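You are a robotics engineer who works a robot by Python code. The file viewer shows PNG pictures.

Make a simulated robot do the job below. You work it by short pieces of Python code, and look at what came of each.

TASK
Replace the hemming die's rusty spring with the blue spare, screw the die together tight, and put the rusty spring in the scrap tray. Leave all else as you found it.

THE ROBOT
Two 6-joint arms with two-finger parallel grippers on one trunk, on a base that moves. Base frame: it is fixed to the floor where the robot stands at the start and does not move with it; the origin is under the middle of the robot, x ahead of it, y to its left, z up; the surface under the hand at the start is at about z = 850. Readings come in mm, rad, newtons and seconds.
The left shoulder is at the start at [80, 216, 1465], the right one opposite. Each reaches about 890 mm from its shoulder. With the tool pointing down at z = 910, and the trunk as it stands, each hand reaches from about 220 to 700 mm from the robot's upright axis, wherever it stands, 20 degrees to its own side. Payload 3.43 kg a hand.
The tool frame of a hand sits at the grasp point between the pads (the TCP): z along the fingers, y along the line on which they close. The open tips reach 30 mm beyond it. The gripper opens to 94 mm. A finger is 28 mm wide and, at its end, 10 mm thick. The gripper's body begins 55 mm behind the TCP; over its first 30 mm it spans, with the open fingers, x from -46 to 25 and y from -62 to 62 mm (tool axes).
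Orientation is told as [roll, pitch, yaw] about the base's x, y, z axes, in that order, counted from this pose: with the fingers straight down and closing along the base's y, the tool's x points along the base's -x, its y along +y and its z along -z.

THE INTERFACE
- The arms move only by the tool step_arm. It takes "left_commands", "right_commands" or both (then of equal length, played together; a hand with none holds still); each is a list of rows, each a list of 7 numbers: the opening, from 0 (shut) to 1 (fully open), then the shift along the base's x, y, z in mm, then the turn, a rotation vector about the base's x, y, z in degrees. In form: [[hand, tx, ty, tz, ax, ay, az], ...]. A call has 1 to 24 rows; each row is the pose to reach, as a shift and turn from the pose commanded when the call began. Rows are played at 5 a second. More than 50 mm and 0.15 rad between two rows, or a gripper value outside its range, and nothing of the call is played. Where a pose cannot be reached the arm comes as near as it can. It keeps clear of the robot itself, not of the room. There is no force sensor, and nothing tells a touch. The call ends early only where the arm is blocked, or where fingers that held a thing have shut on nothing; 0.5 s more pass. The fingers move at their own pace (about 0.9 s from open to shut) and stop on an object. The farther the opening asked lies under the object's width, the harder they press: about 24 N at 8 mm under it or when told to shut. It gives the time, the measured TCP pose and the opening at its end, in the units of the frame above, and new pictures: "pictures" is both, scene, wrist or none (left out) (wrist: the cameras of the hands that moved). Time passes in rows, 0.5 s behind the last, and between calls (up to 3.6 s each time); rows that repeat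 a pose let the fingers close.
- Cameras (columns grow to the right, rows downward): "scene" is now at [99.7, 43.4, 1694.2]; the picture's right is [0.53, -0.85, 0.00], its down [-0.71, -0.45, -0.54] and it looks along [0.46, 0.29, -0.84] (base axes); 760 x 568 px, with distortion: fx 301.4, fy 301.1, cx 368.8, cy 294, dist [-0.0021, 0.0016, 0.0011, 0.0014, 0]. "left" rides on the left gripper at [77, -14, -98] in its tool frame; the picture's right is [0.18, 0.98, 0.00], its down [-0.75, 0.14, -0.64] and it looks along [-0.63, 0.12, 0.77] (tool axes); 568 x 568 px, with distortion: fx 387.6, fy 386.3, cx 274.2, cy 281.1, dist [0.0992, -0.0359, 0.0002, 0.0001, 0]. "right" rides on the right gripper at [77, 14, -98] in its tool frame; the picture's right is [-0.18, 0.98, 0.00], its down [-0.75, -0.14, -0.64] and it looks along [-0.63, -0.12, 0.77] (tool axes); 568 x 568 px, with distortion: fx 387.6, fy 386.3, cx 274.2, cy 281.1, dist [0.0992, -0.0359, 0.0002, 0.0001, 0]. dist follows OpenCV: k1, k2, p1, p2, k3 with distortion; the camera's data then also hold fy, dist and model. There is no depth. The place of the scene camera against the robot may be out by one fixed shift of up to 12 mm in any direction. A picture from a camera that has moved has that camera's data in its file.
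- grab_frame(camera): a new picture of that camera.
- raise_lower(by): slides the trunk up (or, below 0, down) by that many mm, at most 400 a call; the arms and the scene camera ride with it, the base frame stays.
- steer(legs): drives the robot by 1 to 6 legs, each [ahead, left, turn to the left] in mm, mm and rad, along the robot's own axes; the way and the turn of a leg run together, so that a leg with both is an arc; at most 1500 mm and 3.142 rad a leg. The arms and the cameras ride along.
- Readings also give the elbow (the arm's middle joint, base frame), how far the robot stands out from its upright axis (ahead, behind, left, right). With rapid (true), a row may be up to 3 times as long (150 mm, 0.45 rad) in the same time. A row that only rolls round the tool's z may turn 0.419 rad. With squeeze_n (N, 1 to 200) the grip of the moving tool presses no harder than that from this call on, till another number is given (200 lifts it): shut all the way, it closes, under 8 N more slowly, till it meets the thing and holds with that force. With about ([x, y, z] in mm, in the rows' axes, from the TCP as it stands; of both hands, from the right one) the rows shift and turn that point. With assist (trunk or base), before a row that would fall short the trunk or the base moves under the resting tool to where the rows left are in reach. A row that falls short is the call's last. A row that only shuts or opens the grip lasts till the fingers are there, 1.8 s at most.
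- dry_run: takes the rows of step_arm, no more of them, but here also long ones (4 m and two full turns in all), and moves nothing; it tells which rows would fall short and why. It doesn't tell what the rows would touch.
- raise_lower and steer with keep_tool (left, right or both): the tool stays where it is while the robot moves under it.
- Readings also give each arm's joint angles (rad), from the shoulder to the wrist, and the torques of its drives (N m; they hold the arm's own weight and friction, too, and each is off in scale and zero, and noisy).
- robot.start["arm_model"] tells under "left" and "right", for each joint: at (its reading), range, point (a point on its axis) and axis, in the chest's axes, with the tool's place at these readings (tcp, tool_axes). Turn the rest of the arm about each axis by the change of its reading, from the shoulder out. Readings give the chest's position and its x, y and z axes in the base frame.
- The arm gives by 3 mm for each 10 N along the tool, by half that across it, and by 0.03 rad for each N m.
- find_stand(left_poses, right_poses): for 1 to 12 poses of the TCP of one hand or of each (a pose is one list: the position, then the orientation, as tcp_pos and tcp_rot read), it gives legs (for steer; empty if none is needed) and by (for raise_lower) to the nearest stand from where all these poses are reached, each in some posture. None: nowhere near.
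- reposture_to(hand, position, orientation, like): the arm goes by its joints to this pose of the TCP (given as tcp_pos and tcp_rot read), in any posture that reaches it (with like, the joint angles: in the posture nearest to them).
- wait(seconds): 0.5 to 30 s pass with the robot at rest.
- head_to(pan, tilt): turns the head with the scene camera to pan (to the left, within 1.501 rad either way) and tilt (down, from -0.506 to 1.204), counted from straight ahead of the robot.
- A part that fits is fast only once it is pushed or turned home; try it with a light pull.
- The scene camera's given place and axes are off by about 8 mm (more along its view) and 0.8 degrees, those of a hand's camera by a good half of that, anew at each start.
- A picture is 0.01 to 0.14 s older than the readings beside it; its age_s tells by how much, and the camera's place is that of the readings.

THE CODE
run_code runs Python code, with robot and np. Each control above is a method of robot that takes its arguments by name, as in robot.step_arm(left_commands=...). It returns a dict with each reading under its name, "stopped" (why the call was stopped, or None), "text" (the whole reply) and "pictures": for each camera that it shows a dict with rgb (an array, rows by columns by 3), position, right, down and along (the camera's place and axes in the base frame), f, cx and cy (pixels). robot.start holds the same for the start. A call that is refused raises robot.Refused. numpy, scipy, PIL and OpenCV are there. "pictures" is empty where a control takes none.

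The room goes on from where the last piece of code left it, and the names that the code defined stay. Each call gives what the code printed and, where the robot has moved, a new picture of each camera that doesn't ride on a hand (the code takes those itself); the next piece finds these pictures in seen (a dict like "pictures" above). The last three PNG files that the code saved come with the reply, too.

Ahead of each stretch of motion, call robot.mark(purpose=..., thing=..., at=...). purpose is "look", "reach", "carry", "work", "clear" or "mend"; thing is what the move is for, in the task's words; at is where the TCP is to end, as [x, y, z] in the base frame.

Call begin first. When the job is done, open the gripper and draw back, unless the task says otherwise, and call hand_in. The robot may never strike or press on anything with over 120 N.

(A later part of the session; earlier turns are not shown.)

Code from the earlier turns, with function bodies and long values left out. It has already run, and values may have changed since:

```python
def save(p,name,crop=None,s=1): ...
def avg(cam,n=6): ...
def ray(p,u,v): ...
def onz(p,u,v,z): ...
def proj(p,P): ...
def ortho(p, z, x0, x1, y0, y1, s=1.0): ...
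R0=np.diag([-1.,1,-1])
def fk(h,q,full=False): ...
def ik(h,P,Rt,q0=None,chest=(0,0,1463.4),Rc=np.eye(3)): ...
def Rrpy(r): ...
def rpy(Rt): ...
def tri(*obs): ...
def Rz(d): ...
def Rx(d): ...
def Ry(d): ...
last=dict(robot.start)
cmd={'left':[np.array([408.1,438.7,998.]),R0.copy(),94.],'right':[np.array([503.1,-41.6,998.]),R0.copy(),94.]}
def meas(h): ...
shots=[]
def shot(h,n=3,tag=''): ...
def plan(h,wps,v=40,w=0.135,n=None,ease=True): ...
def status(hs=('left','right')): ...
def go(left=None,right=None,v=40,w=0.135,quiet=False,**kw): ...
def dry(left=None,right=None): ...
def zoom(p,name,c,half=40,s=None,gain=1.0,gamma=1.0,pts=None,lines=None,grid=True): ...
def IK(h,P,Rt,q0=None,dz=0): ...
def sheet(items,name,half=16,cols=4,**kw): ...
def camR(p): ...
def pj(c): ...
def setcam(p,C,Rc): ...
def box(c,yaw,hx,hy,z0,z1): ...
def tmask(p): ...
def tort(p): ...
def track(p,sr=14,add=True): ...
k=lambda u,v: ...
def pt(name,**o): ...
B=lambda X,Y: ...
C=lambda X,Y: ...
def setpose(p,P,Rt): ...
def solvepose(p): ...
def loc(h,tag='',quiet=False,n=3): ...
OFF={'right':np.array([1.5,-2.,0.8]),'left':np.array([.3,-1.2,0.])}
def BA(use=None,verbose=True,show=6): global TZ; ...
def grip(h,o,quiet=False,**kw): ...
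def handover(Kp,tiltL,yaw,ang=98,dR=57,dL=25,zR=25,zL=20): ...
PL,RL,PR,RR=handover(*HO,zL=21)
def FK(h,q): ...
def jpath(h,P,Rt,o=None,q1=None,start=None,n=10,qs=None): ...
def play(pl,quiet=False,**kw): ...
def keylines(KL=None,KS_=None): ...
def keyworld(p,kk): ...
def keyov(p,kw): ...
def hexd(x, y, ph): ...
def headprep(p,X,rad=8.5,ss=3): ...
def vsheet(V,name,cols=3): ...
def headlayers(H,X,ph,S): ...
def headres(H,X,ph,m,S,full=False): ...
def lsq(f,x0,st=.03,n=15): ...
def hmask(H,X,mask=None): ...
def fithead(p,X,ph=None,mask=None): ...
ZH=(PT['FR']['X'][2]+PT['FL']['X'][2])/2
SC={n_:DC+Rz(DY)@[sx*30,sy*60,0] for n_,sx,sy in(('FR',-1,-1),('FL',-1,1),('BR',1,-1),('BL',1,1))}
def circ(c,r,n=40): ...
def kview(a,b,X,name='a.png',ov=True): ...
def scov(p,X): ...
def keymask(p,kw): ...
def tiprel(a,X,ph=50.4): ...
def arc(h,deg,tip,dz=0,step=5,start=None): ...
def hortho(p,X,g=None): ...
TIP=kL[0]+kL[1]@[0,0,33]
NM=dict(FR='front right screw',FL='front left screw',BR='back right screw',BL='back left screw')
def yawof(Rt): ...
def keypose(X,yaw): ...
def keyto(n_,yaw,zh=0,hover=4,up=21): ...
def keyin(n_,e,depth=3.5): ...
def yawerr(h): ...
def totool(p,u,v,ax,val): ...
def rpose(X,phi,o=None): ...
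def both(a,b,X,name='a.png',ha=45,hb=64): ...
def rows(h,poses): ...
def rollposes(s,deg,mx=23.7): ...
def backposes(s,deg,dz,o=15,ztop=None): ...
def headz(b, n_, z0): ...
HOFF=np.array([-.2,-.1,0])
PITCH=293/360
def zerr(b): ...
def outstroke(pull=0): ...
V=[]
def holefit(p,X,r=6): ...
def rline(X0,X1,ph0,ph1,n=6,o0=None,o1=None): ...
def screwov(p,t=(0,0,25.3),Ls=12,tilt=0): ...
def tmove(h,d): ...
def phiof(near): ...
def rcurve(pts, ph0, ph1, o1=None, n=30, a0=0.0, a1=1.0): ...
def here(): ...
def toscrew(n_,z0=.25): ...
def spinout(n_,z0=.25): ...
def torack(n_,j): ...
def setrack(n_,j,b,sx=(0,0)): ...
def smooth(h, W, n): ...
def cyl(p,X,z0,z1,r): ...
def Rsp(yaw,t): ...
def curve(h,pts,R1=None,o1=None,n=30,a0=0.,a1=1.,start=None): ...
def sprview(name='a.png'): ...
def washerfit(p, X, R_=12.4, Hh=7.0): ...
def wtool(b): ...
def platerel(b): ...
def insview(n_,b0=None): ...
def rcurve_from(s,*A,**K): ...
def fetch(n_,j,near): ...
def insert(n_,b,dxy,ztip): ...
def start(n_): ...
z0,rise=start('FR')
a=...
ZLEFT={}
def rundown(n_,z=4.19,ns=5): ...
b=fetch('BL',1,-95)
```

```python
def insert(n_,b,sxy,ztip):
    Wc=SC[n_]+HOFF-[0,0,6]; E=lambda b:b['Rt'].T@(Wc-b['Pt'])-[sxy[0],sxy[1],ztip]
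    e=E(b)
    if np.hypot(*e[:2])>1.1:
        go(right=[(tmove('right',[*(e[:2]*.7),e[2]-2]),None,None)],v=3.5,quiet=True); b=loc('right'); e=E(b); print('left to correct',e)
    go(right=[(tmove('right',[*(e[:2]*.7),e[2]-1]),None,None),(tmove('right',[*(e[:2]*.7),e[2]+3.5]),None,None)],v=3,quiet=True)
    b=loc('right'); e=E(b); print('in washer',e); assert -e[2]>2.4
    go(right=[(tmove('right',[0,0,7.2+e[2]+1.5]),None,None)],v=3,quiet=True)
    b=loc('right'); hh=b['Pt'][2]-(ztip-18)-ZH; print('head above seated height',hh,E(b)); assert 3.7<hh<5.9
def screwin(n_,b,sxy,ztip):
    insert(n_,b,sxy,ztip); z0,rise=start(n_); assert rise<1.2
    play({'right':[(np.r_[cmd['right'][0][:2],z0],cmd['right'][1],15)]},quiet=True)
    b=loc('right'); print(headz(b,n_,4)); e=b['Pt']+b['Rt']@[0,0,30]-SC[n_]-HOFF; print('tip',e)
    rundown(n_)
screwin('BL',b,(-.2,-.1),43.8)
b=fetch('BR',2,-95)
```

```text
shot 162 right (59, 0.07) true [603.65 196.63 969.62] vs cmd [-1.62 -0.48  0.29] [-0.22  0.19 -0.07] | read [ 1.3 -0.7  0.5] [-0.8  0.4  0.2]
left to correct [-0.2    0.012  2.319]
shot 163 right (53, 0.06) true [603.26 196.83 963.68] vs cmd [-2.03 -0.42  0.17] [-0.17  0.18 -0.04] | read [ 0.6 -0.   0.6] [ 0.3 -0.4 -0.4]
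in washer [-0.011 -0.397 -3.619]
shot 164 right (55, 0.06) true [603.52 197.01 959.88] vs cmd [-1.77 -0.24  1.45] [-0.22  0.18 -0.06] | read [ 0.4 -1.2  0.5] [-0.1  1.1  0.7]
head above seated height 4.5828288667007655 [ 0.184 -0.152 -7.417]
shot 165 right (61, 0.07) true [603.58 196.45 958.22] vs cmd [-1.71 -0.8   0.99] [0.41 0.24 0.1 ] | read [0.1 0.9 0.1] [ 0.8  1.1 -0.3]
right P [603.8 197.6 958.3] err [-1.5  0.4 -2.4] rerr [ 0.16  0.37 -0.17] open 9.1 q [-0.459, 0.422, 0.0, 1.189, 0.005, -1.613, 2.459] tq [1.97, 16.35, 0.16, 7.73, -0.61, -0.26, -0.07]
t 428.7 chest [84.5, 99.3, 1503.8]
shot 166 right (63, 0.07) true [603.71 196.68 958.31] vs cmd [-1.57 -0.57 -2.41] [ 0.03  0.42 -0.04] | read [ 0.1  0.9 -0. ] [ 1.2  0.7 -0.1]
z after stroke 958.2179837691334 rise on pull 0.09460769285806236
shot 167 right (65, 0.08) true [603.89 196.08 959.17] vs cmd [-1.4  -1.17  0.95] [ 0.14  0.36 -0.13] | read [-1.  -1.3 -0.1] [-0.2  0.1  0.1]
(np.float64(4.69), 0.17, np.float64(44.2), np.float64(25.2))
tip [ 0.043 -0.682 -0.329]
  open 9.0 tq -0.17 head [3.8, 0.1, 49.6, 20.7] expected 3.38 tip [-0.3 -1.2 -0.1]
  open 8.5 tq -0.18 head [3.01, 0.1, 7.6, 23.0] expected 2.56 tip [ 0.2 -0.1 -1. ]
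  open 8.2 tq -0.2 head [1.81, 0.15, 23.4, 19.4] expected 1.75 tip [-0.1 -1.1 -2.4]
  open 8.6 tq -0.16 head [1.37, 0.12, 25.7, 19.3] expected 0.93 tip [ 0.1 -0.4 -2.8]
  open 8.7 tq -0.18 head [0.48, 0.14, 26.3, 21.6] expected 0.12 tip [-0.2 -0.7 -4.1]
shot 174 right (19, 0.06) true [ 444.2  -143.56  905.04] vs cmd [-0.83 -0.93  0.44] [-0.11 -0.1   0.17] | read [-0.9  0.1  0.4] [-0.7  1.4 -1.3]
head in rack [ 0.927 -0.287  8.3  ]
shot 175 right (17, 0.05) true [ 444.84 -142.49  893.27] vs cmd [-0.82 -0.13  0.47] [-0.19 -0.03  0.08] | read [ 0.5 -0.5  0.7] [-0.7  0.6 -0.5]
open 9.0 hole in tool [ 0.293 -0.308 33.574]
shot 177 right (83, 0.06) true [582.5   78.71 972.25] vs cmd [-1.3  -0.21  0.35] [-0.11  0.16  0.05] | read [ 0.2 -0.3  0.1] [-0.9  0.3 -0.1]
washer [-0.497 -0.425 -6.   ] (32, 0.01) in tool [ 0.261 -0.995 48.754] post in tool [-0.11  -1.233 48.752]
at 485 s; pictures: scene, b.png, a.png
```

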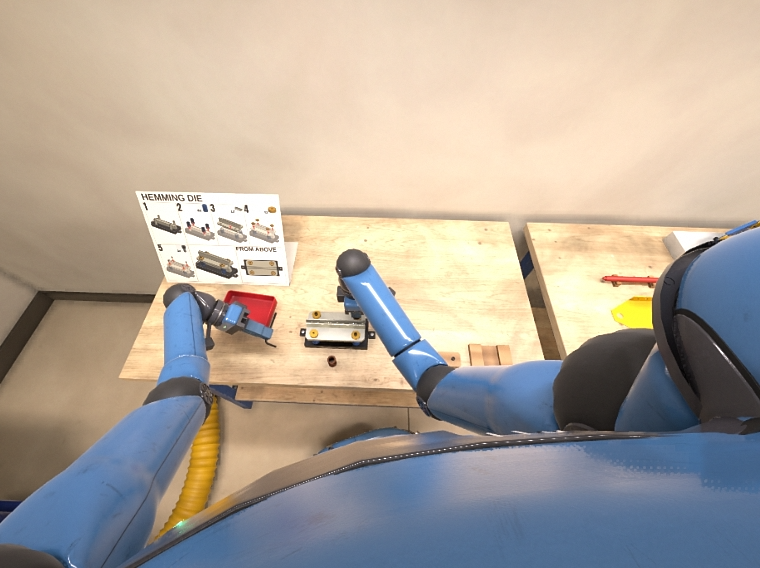

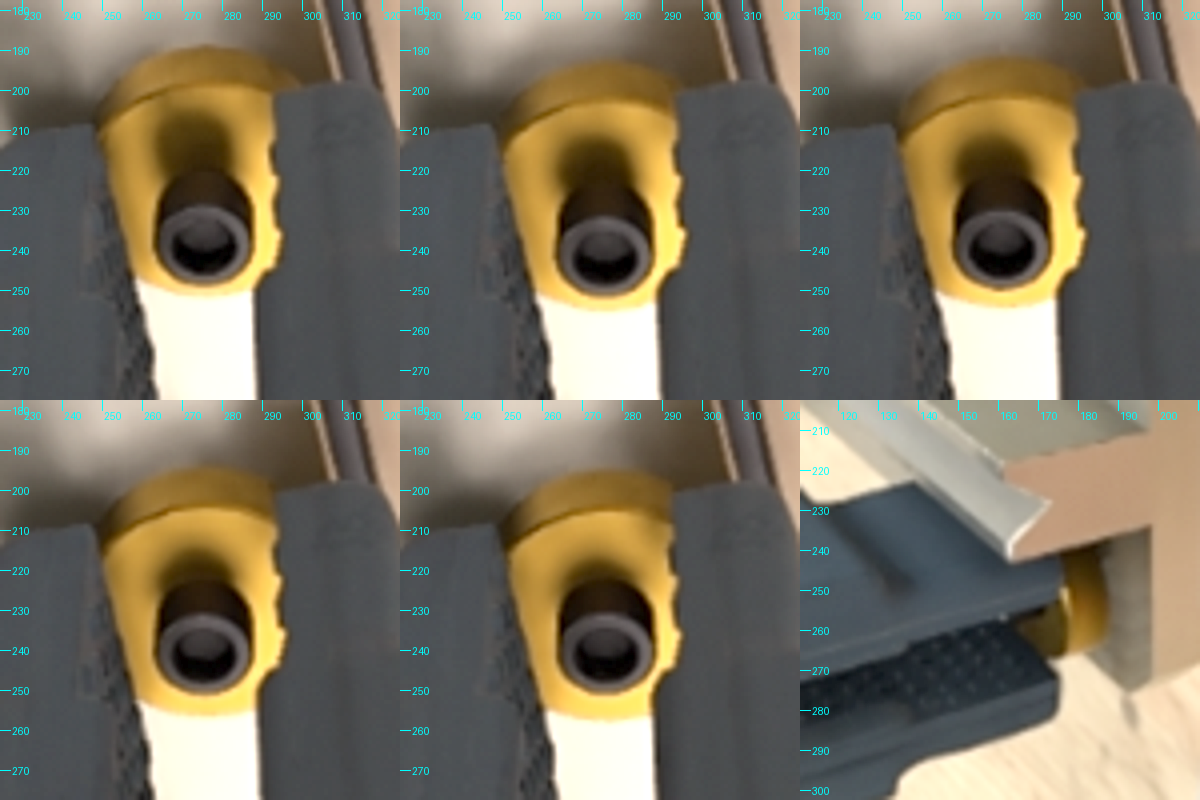

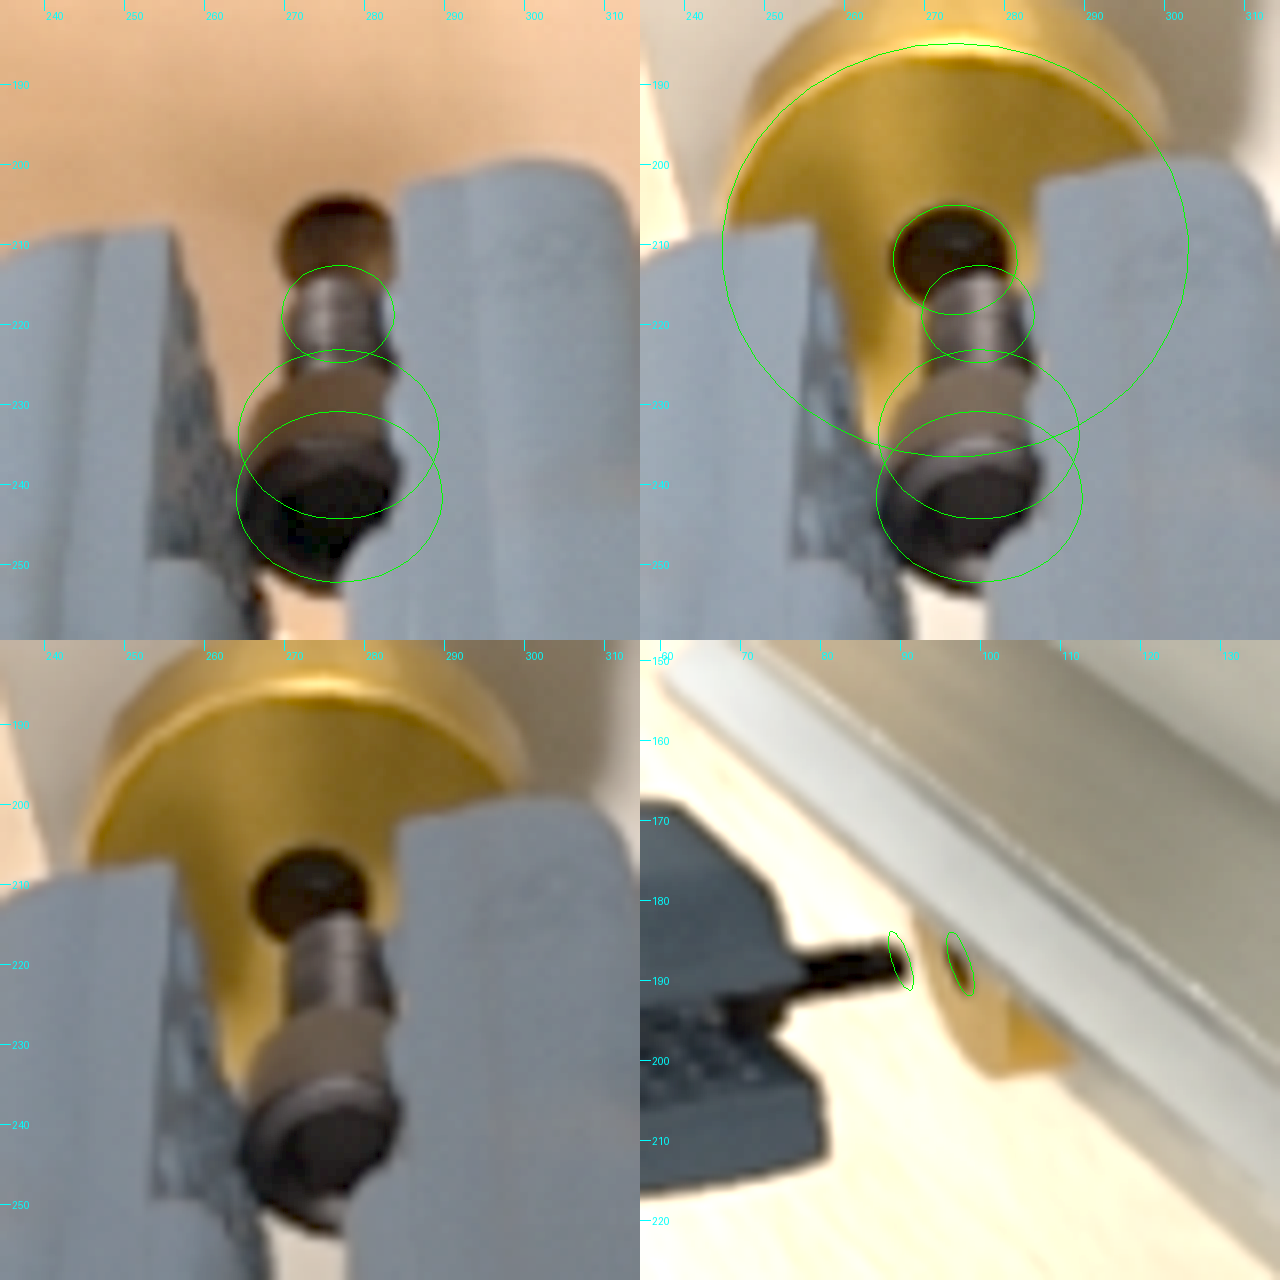

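```python
def screwin(n_,b,sxy,ztip):
    insert(n_,b,sxy,ztip); cen=cmd['right'][1]@[sxy[0],0,0]; z0,rise=start(n_); assert rise<1.2
    play({'right':[(np.r_[cmd['right'][0][:2]+cen[:2],z0],cmd['right'][1],15)]},quiet=True)
    b=loc('right'); print(headz(b,n_,4)); e=b['Pt']+b['Rt']@[0,0,30]-SC[n_]-HOFF; print('tip',e)
    rundown(n_)
screwin('BR',b,(-.6,.1),43.6)
b=fetch('FL',3,-95)
```

```text
shot 179 right (81, 0.06) true [583.67  77.77 969.1 ] vs cmd [-1.   -0.66  0.36] [-0.07  0.12  0.01] | read [ 0.2 -0.6 -0.9] [-0.2  1.   0.8]
left to correct [-0.202  0.01   2.007]
shot 180 right (73, 0.06) true [583.27  77.94 963.75] vs cmd [-1.41 -0.63  0.51] [-0.15  0.19  0.01] | read [0.1 0.1 0.6] [ 0.2  1.4 -0.2]
in washer [-0.155 -0.442 -3.35 ]
shot 181 right (69, 0.07) true [583.61  78.25 959.44] vs cmd [-1.07 -0.32  1.55] [-0.1   0.15 -0.  ] | read [-0.1 -0.2  0.9] [ 0.   0.1 -0.4]
head above seated height 4.3427856547061765 [ 0.248 -0.121 -7.658]
shot 182 right (68, 0.06) true [583.5   78.28 957.86] vs cmd [-1.18 -0.29  1.17] [ 0.14 -0.    0.35] | read [0.  0.6 0.5] [ 0.1 -0.1 -0.5]
right P [583.6  78.9 958.4] err [-1.1  0.3 -2. ] rerr [0.13 0.03 0.06] open 9.1 q [-0.26, 0.183, 0.0, 1.532, 0.003, -1.714, 2.258] tq [1.76, 12.65, 0.16, 7.98, -0.45, -0.24, -0.14]
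t 491.3 chest [87.3, 98.7, 1504.2]
shot 183 right (69, 0.06) true [583.47  78.2  957.95] vs cmd [-1.21 -0.37 -2.41] [0.18 0.1  0.14] | read [0.1 0.7 0.5] [ 0.5  0.9 -0.1]
z after stroke 957.8568759587336 rise on pull 0.08957818854480593
shot 184 right (67, 0.06) true [583.59  77.63 958.67] vs cmd [-1.19 -1.54  0.81] [0.23 0.07 0.12] | read [ 0.4 -0.2  0.4] [ 0.1  0.5 -0.1]
(np.float64(4.38), 0.15, np.float64(45.4), np.float64(25.2))
tip [-0.049 -0.78  -0.828]
  open 8.9 tq -0.1 head [3.54, 0.18, 53.1, 19.0] expected 3.38 tip [-0.1 -1.4 -0.1]
  open 8.5 tq -0.17 head [2.85, 0.13, 15.7, 23.6] expected 2.56 tip [-0.5 -0.6 -1.2]
  open 8.1 tq -0.19 head [2.06, 0.08, 14.9, 19.7] expected 1.75 tip [ 0.1 -0.4 -1.9]
  open 8.3 tq -0.19 head [0.83, 0.21, 18.6, 22.9] expected 0.93 tip [-0.4 -0.1 -3.5]
  open 8.9 tq -0.22 head [0.27, 0.2, 25.4, 21.0] expected 0.12 tip [-0.2  0.2 -3.3]
shot 191 right (18, 0.04) true [ 436.39 -186.4   905.36] vs cmd [-1.22 -0.35  0.76] [-0.2   0.15  0.12] | read [-0.2 -0.4  0.1] [-0.4  0.4 -0.5]
head in rack [ 0.116 -0.493  8.3  ]
shot 192 right (13, 0.04) true [ 437.26 -186.46  893.52] vs cmd [-1.04 -0.28  0.72] [-0.15  0.2   0.04] | read [ 0.  -0.1  0.2] [-0.4 -0.3 -0.7]
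open 9.0 hole in tool [-0.259 -0.102 33.817]
shot 194 right (31, 0.06) true [543.11 206.44 972.4 ] vs cmd [-1.58 -0.82  0.5 ] [ 0.09 -0.02  0.09] | read [-0.  -0.7  0.5] [-0.5  0.5 -0.3]
washer [-0.231 -0.337 -6.   ] (34, -0.17) in tool [-0.329 -1.301 48.906] post in tool [-0.567 -1.292 48.907]
at 550 s; pictures: scene, b.png, a.png
```

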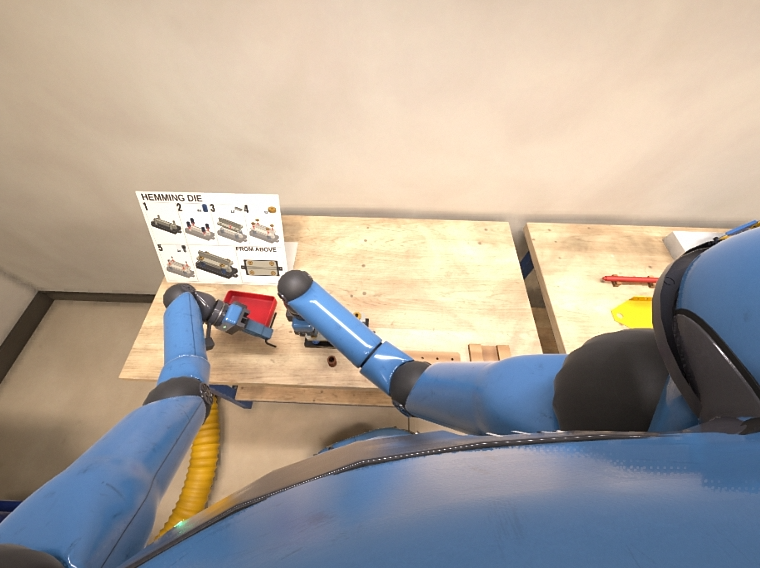

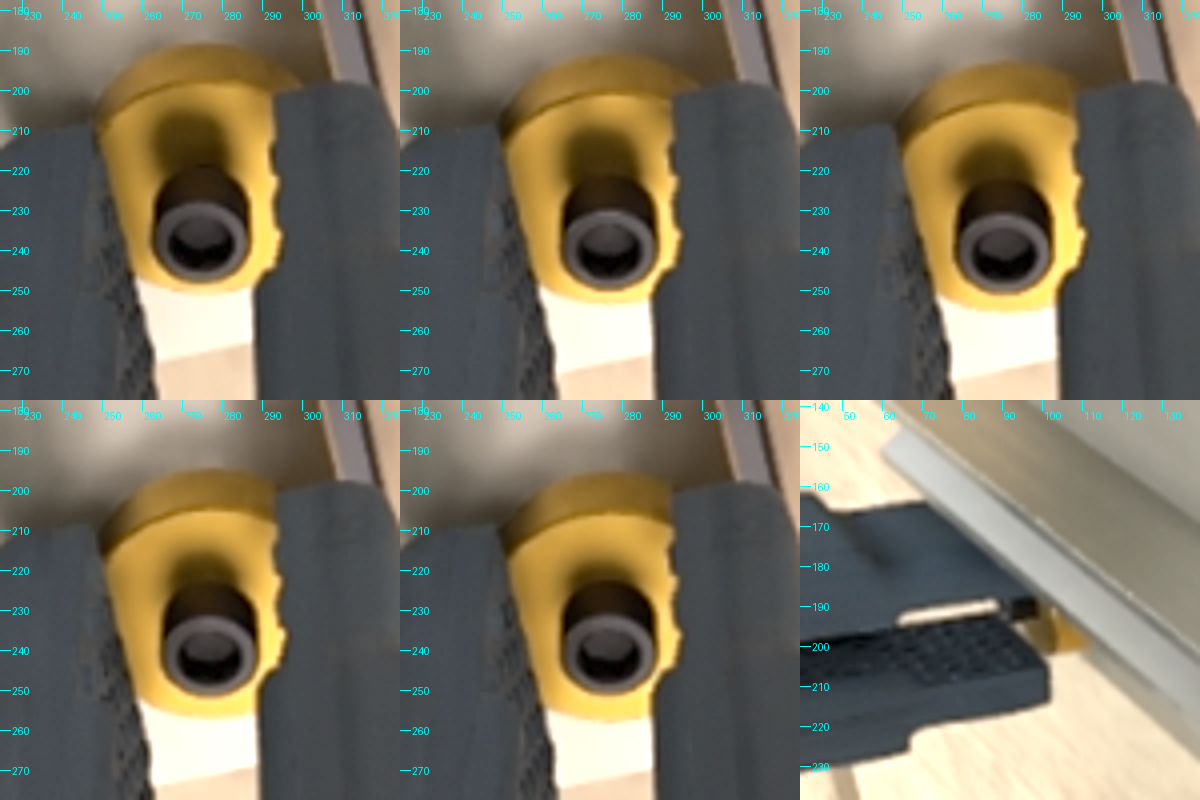

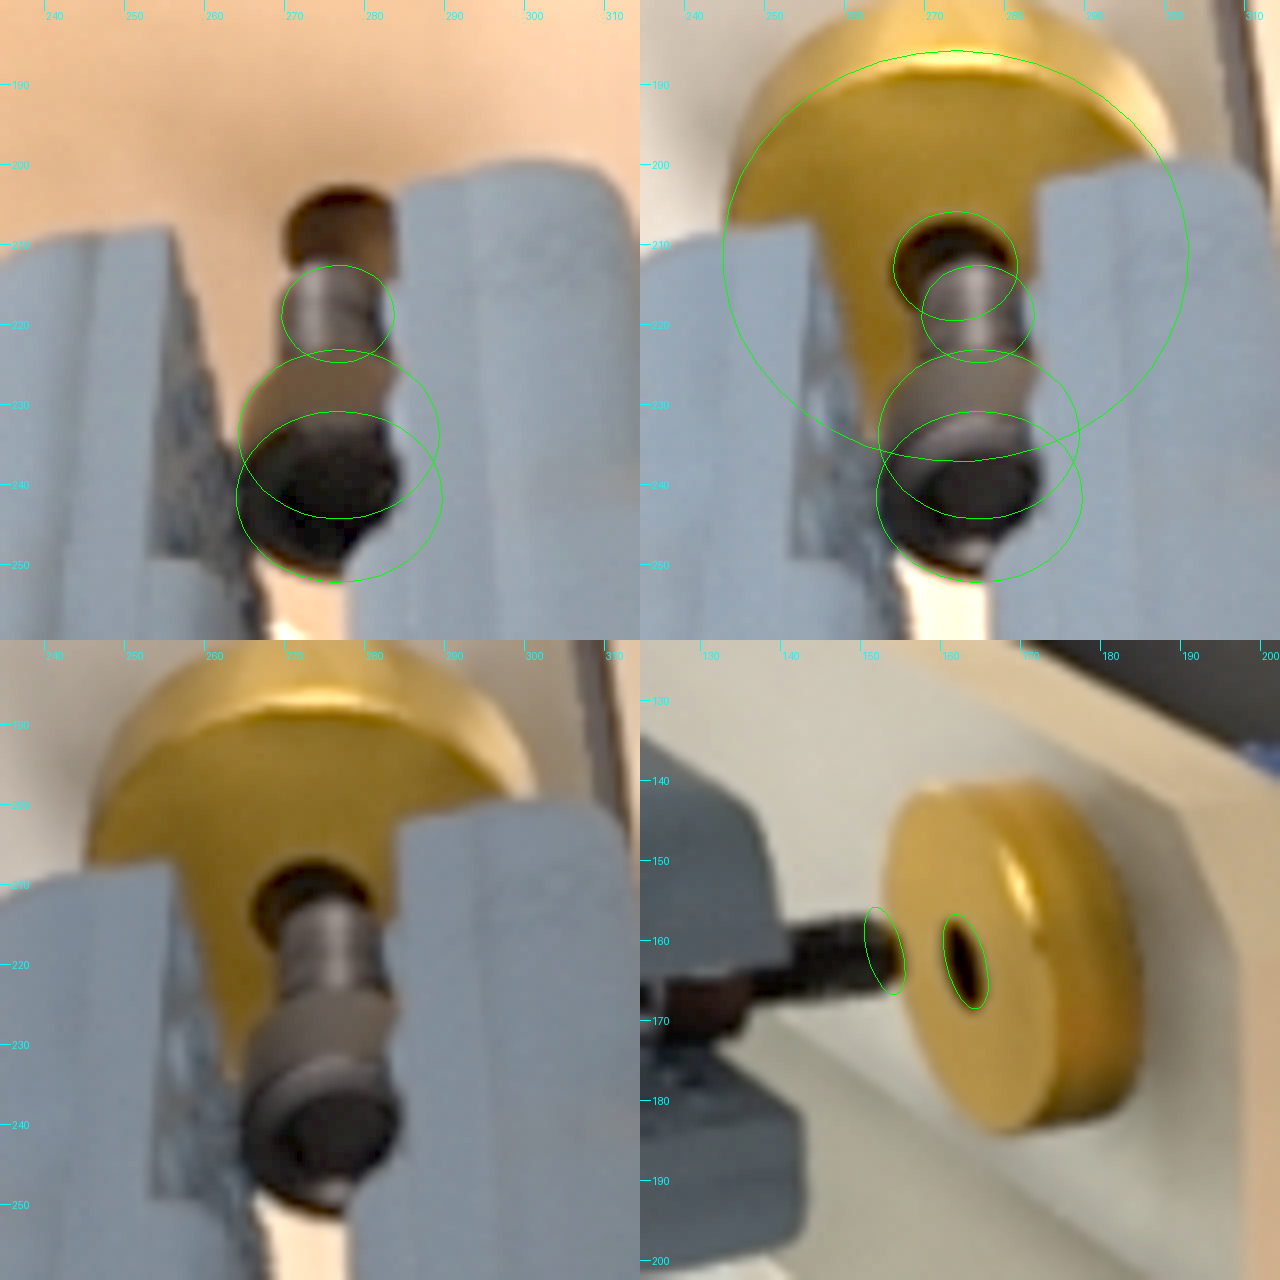

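```python
screwin('FL',b,(.1,-.2),43.8)
```

```text
shot 196 right (31, 0.06) true [543.64 206.81 969.21] vs cmd [-1.89 -0.78  0.42] [0.05 0.01 0.09] | read [0.4 0.6 0.3] [-0.7  0.9 -0.3]
left to correct [-0.256 -0.653  1.911]
shot 197 right (31, 0.08) true [545.   207.02 963.76] vs cmd [-1.01 -0.68  0.38] [ 0.1  -0.04  0.05] | read [1.1 0.2 0.1] [ 1.2  0.5 -1.3]
in washer [ 0.21   0.687 -3.535]
shot 198 right (29, 0.07) true [544.61 207.44 959.6 ] vs cmd [-1.4  -0.26  1.38] [0.04 0.06 0.08] | read [-0.9 -0.6  0.7] [-0.8  1.2 -0.8]
head above seated height 4.299074868957632 [ 0.502  0.177 -7.701]
shot 199 right (5, 0.09) true [544.55 206.9  958.39] vs cmd [-1.46 -0.79  1.37] [0.09 0.07 0.  ] | read [ 0.8 -0.6  0. ] [ 0.9  0.1 -1.4]
right P [545.5 206.3 958.5] err [-0.5 -1.4 -2.4] rerr [0.14 0.08 0.11] open 9.1 q [-0.553, 0.298, 0.0, 1.375, 0.002, -1.674, 2.552] tq [1.61, 17.22, 0.48, 9.55, 0.06, -0.02, -0.2]
t 557.2 chest [85.6, 97.7, 1504.3]
shot 200 right (5, 0.14) true [544.62 206.93 958.39] vs cmd [-1.39 -0.76 -2.5 ] [0.04 0.22 0.11] | read [ 0.9 -0.6  0.1] [ 0.9  0.1 -1.3]
z after stroke 958.3900496374556 rise on pull 0.003334748640327234
shot 201 right (5, 0.12) true [544.67 206.67 958.84] vs cmd [-1.32 -0.93  0.45] [-0.    0.23  0.13] | read [ 0.8  1.2 -0.3] [ 0.9 -0.1 -1.2]
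(np.float64(4.12), 0.2, np.float64(50.3), np.float64(26.8))
tip [ 0.054 -0.199 -0.654]
  open 8.7 tq -0.14 head [3.67, 0.04, 57.7, 21.7] expected 3.38 tip [ 0.5 -0.2 -0.2]
  open 8.8 tq -0.12 head [2.52, 0.2, 24.7, 19.7] expected 2.56 tip [ 0.2 -0.4 -1.3]
  open 8.4 tq -0.15 head [2.28, 0.21, 13.5, 17.9] expected 1.75 tip [ 0.2 -1.3 -1.7]
  open 8.7 tq -0.23 head [0.87, 0.03, 24.7, 19.7] expected 0.93 tip [ 0.3 -0.1 -2.7]
  open 8.8 tq -0.12 head [0.26, 0.03, 25.7, 17.1] expected 0.12 tip [ 0.1 -1.1 -3.8]
at 602 s; pictures: scene, b.png
```

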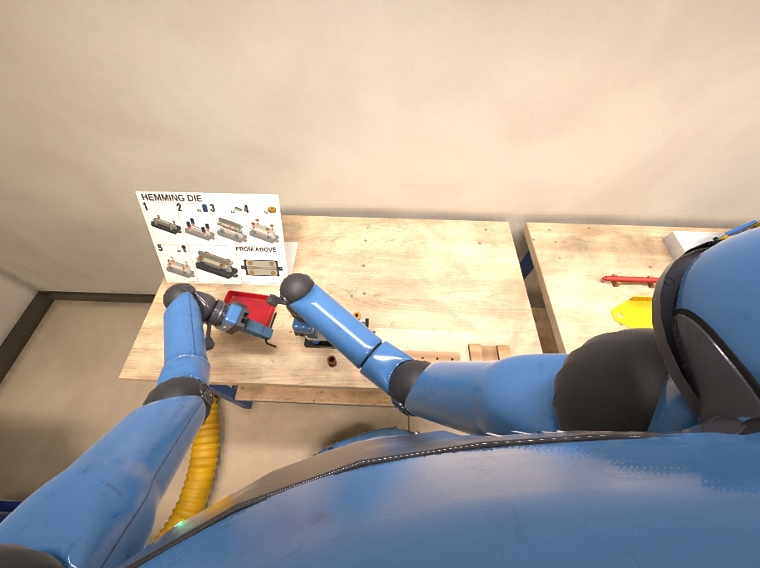

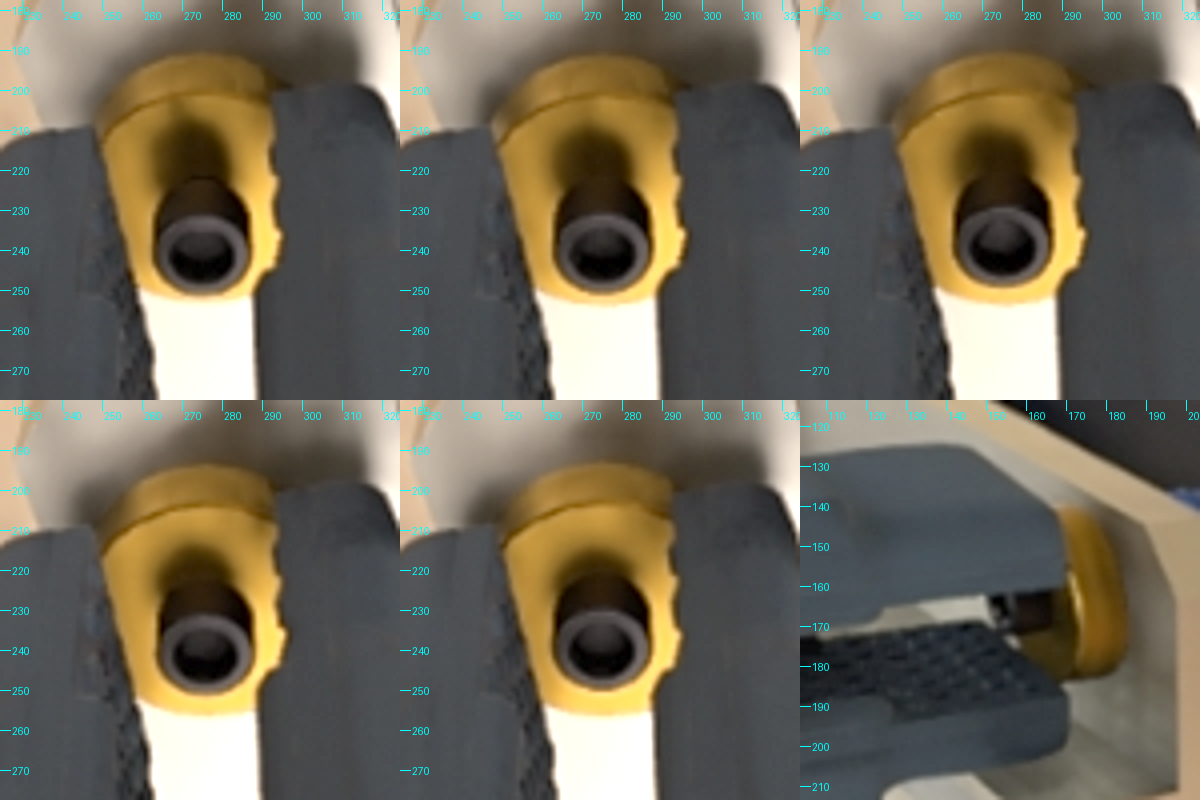

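```python
P=cmd['right'][0]; s=[np.r_[P[:2],985],cmd['right'][1],15]
WR=[(s[0],None,None)]+jpath('right',[548,-35,1010],RR,50,start=s,q1=shots[19]['q'])
WL=curve('left',[cmd['left'][0]+[0,0,60],[560,160,1018]],Rz(-10)@R0)
n=max(len(plan('right',WR,w=.14)),len(plan('left',WL))); pr,pl_=plan('right',WR,v=22,w=.14,n=n+1),plan('left',WL,n=n+1)
for r_,l_ in zip(pr,pl_): print(r_[0].round(),(r_[0]+r_[1]@[0,30,30]).round(),(l_[0]+l_[1]@TIP).round(),round(IK('left',*l_[:2])[1],1),round(np.linalg.norm(r_[0]+r_[1]@[80,14,-96]-l_[0]-l_[1]@[0,-40,-80])))
assert all((l_[0]+l_[1]@TIP)[2]>948 or (l_[0]+l_[1]@TIP)[1]>270 for l_ in pl_) and all(r_[0][2]>980 for r_ in pr[2:])
robot.mark(purpose='carry',thing='hex key to the screws',at=[560,160,1018])
play({'right':pr,'left':pl_})
a=loc('left',n=8);b=loc('right');save(a,'l.png',s=1.8)
V=[];PH={}
for n_ in SC:
    f=fithead(a,SC[n_]); print(n_,(f['X']-SC[n_]).round(2),round(f['ph'],1),round(f['rms'],1)); V.append(np.vstack([f['vis'],hortho(a,f['X'])])); PH[n_]=f['ph']
vsheet(V,'a.png',4)
```

```text
[546. 208. 966.] [575. 200. 936.] [517. 314. 925.] 0.0 100
[546. 207. 985.] [575. 199. 955.] [518. 314. 928.] 0.0 100
[550. 190. 981.] [578. 187. 949.] [519. 314. 934.] 0.0 109
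[553. 173. 977.] [580. 175. 944.] [519. 311. 940.] 0.0 117
[555. 157. 975.] [581. 163. 941.] [520. 305. 946.] 0.0 124
[557. 141. 973.] [581. 153. 940.] [521. 296. 951.] 0.0 130
[558. 126. 972.] [580. 143. 939.] [522. 286. 955.] 0.0 136
[559. 112. 972.] [578. 133. 940.] [523. 275. 958.] 0.0 142
[559.  98. 972.] [577. 123. 943.] [524. 264. 960.] 0.0 148
[559.  85. 973.] [575. 114. 946.] [525. 253. 961.] 0.0 156
[559.  72. 975.] [572. 105. 951.] [526. 241. 963.] 0.0 164
[559.  59. 977.] [570.  95. 957.] [527. 230. 963.] 0.0 173
[558.  47. 979.] [567.  86. 964.] [528. 218. 963.] 0.0 181
[557.  35. 982.] [564.  76. 971.] [529. 207. 964.] 0.0 190
[556.  24. 986.] [561.  65. 978.] [530. 196. 963.] 0.0 199
[555.  13. 990.] [558.  55. 986.] [531. 186. 963.] 0.0 208
[554.   2. 994.] [554.  44. 994.] [532. 178. 963.] 0.0 217
[552.  -9. 998.] [ 551.   33. 1002.] [533. 172. 962.] 0.0 227
[ 551.  -20. 1003.] [ 547.   22. 1009.] [534. 167. 962.] 0.0 237
[ 549.  -31. 1008.] [ 543.   10. 1017.] [535. 164. 962.] 0.0 249
[ 548.  -35. 1010.] [ 541.    6. 1020.] [535. 164. 962.] 0.0 254
Traceback (most recent call last):
  File "code71", line 7, in <module>
    assert all((l_[0]+l_[1]@TIP)[2]>948 or (l_[0]+l_[1]@TIP)[1]>270 for l_ in pl_) and all(r_[0][2]>980 for r_ in pr[2:])
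           ^^^^^^^^^^^^^^^^^^^^^^^^^^^^^^^^^^^^^^^^^^^^^^^^^^^^^^^^^^^^^^^^^^^^^^^^^^^^^^^^^^^^^^^^^^^^^^^^^^^^^^^^^^^^^^
AssertionError
at 602 s; pictures: none, as the robot has not moved
```

```python
J_=WR[1:]; WR=WR[:1]+[(np.r_[w[0][:2],max(w[0][2],993+1.7*(i+1))],w[1],w[2]) for i,w in enumerate(J_)]
pr=plan('right',WR,v=22,w=.14,n=n+1); assert all(r_[0][2]>990 for r_ in pr[2:])
robot.mark(purpose='carry',thing='hex key to the screws',at=[560,160,1018])
play({'right':pr,'left':pl_})
a=loc('left',n=8);b=loc('right');save(a,'l.png',s=1.8)
V=[];PH={}
for n_ in SC:
    f=fithead(a,SC[n_]); print(n_,(f['X']-SC[n_]).round(2),round(f['ph'],1),round(f['rms'],1)); V.append(np.vstack([f['vis'],hortho(a,f['X'])])); PH[n_]=f['ph']
vsheet(V,'a.png',4)
```

```text
right P [ 547.2  -36.8 1011.3] err [-0.8 -1.8  1.3] rerr [-0.08  0.04  0.2 ] open 50.8 q [0.45, 0.101, 0.0, 1.501, 0.972, -1.967, -0.225] tq [0.53, 10.03, 0.46, 5.87, 0.93, -0.19, -0.11]
left P [ 560.3  158.5 1018. ] err [ 0.3 -1.5  0. ] rerr [-0.1   0.08 -0.26] open 4.0 q [-0.538, 0.319, 0.0, 1.529, 0.002, -1.848, 0.187] tq [0.24, 13.32, -0.2, 7.09, 0.04, -0.02, -0.06]
t 606.3 chest [84.1, 98.2, 1505.6]
shot 208 left (59, 0.04) true [ 559.6   158.86 1018.51] vs cmd [-0.4  -1.14  0.51] [ 0.02  0.04 -0.25] | read [ 0.7 -0.4 -0.5] [ 0.6 -0.4  0.2]
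shot 209 right (19, 0.05) true [ 547.02  -36.37 1010.96] vs cmd [-0.98 -1.37  0.96] [-0.16 -0.    0.14] | read [ 0.2 -0.4  0.3] [0.3 0.7 0.3]
FR [-0.04 -0.05  0.  ] 38.8 12.3
FL [-0.07  0.04  0.  ] 31.8 8.6
BR [ 0.02 -0.09  0.  ] 28.1 6.2
BL [-0.01  0.09  0.  ] 21.7 7.2
at 606 s; pictures: scene, l.png, a.png
```

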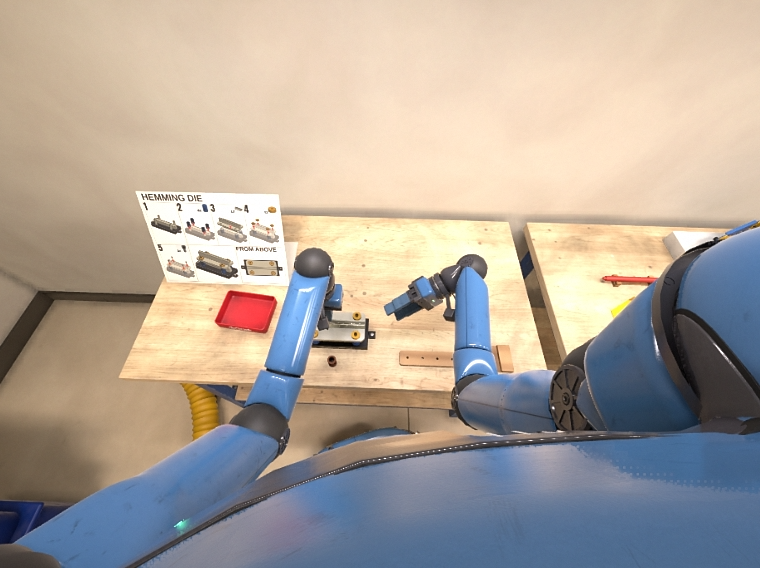

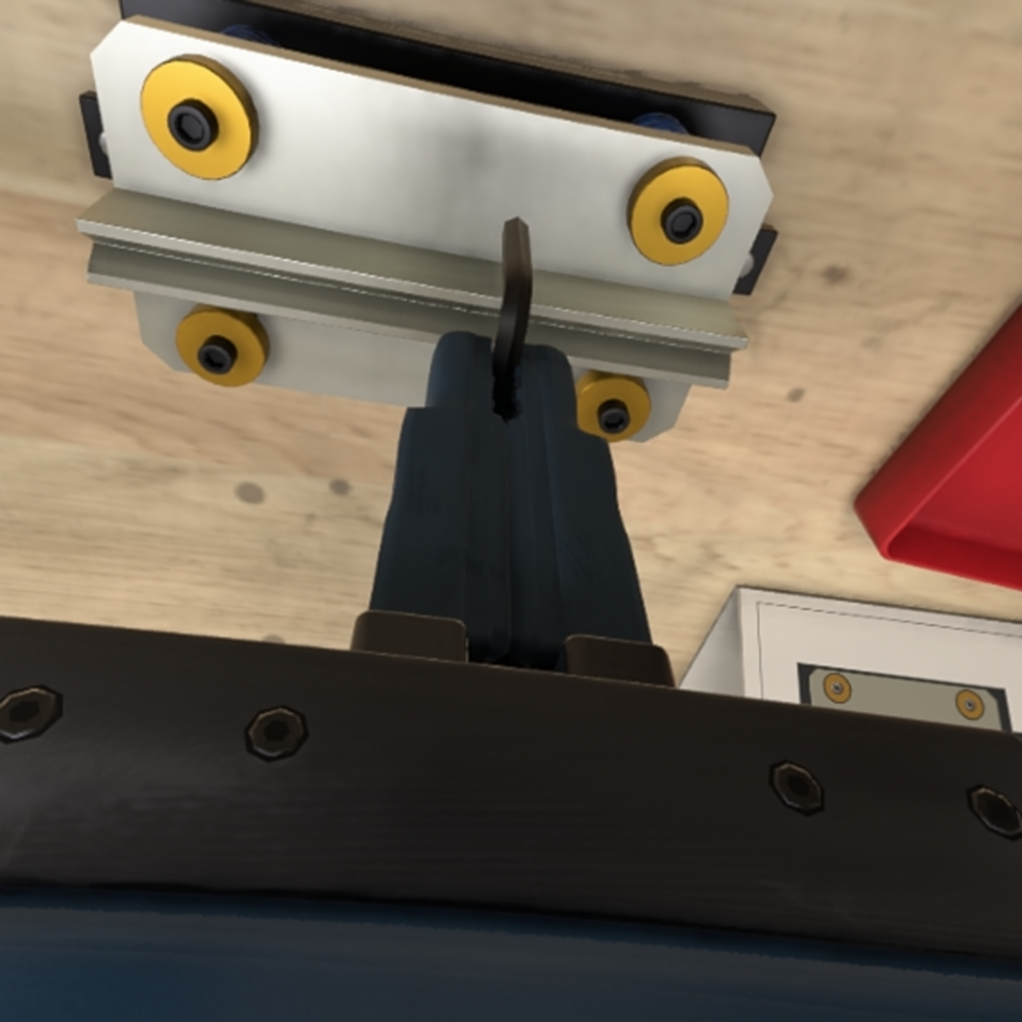

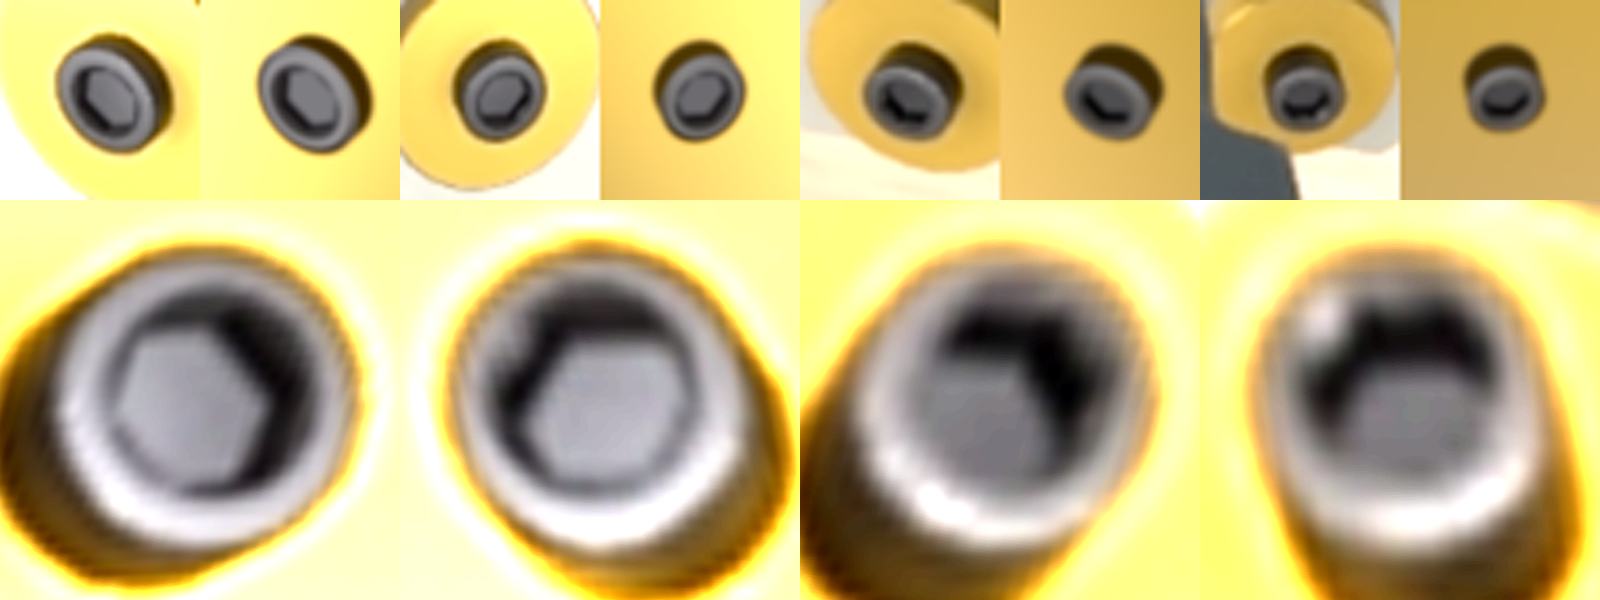

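```python
PH=dict(FR=39,FL=31,BR=27.5,BL=25); OFF['left']=np.array([.1,-1.4,.1])
def tqs(): return last['left_joint torques'][6]
def seatkey(n_,yaw):
    keyto(n_,yaw,zh=.1); a=loc('left');e=tiprel(a,SC[n_]+[0,0,.1],yaw%60); assert np.hypot(*e[:2])<2
    keyin(n_,e,3.8); a=loc('left');e=tiprel(a,SC[n_]+[0,0,.1],yaw%60); assert e[2]<-2.4; return a
def turnstep(d,w=.12):
    go(left=arc('left',-d,TIP,dz=-d/360),w=w,quiet=True)
    print('yaw %.1f tq %.2f open %.1f yawerr %.2f'%(yawof(cmd['left'][1]),tqs(),last['left_opening'],yawerr('left')),(meas('left')[0]-cmd['left'][0]).round(1),last['left_joint torques'])
a=seatkey('FL',PH['FL'])
for d in(18,8,8,6,6,6,6,6,6,6,6,6):
    turnstep(d)
    if tqs()<-.25 or last['left_opening']>4.4: break
a=loc('left');b=loc('right');tiprel(a,SC['FL']);kview(a,b,SC['FL'])
```

```text
left P [566.  221.4 988.9] err [-0.1 -0.6 -0.7] rerr [ 0.03 -0.05  0.11] open 4.0 q [-0.405, 0.274, 0.0, 1.503, -0.002, -1.775, 0.773] tq [0.2, 12.89, 0.46, 7.48, -0.09, 0.02, -0.11]
t 608.2 chest [84.2, 97.9, 1505.6]
shot 210 left (96, 0.07) true [565.77 220.93 989.28] vs cmd [-0.29 -1.08 -0.35] [ 0.15 -0.    0.06] | read [ 0.2  0.5 -0.4] [ 0.4 -0.1 -1.3]
head fit off [-0.42 -0.19  0.  ] rms 8.1 tip-head [0.05 0.63 3.51] key yaw 30.96
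left P [566.5 220.3 982.6] err [ 0.5 -1.2  0.3] rerr [-0.03  0.05 -0.06] open 4.0 q [-0.407, 0.274, 0.0, 1.482, 0.0, -1.756, 0.773] tq [-0.05, 12.38, -0.35, 6.41, -0.11, 0.1, -0.07]
t 609.4 chest [84.0, 98.1, 1505.6]
shot 211 left (83, 0.07) true [566.12 220.27 982.91] vs cmd [ 0.1  -1.24  0.59] [ 0.1   0.06 -0.01] | read [ 0.4  0.  -0.3] [ 0.2 -0.2 -1.6]
head fit off [-0.25 -0.11  0.  ] rms 5.5 tip-head [ 0.15 -0.13 -2.82] key yaw 30.9
yaw 13.0 tq -0.07 open 4.0 yawerr 0.01 [-0.2 -1.  -0.3] [-0.08, 12.19, 0.1, 6.85, -0.39, -0.11, -0.07]
yaw 5.0 tq -0.14 open 4.0 yawerr 0.10 [ 0.4 -0.7  0.6] [-0.26, 13.63, 0.29, 6.93, -0.16, 0.11, -0.14]
yaw -3.0 tq -0.06 open 4.0 yawerr 0.02 [-0.7  0.2  0.7] [0.0, 12.96, 0.23, 6.41, 0.08, 0.02, -0.06]
yaw -9.0 tq 0.01 open 4.0 yawerr 0.00 [-1.3 -0.7  1. ] [-0.97, 13.72, 0.24, 6.51, 0.25, -0.05, 0.01]
yaw -15.0 tq 0.01 open 4.0 yawerr 0.16 [ 0.6 -1.6  1. ] [-0.92, 13.72, -0.1, 6.79, 0.15, 0.05, 0.01]
yaw -21.0 tq -0.08 open 4.0 yawerr -0.08 [-0.8 -0.7 -0.2] [-0.74, 14.12, -0.02, 6.84, 0.13, 0.11, -0.08]
yaw -27.0 tq -0.12 open 4.0 yawerr 0.07 [-0.8 -0.8  0. ] [-0.77, 14.02, -0.06, 6.86, 0.27, 0.49, -0.12]
yaw -33.0 tq -0.13 open 4.0 yawerr -0.06 [-2.2 -1.4  0.2] [-0.16, 13.93, 0.1, 6.6, 0.04, 0.08, -0.13]
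yaw -39.0 tq -0.16 open 4.0 yawerr 0.04 [-0.  -0.9 -0.6] [-0.51, 13.46, 0.16, 6.6, 0.29, 0.05, -0.16]
yaw -45.0 tq -0.23 open 4.0 yawerr 0.25 [ 0.2 -2.2  0.3] [-0.05, 12.77, 0.15, 7.21, 0.0, 0.05, -0.23]
yaw -51.0 tq -0.34 open 4.0 yawerr 0.35 [-0.6 -1.   0.5] [-0.14, 13.31, 0.27, 6.29, 0.03, -0.33, -0.34]
shot 212 left (60, 0.04) true [560.6  187.55 982.92] vs cmd [-0.46 -0.96  0.83] [-0.07 -0.3   0.2 ] | read [-0.1 -0.1 -0.3] [ 0.6  0.2 -0.8]
shot 213 right (19, 0.05) true [ 547.14  -35.79 1010.6 ] vs cmd [-0.86 -0.79  0.6 ] [-0.23  0.02  0.11] | read [-0.1 -0.5  0.3] [0.5 0.5 0.2]
head fit off [-0.12 -0.04  0.  ] rms 6.2 tip-head [-0.26 -0.15 -2.81] key yaw -50.89
tip-head [-0.38 -0.19 -2.81]
at 617 s; pictures: scene, a.png
```

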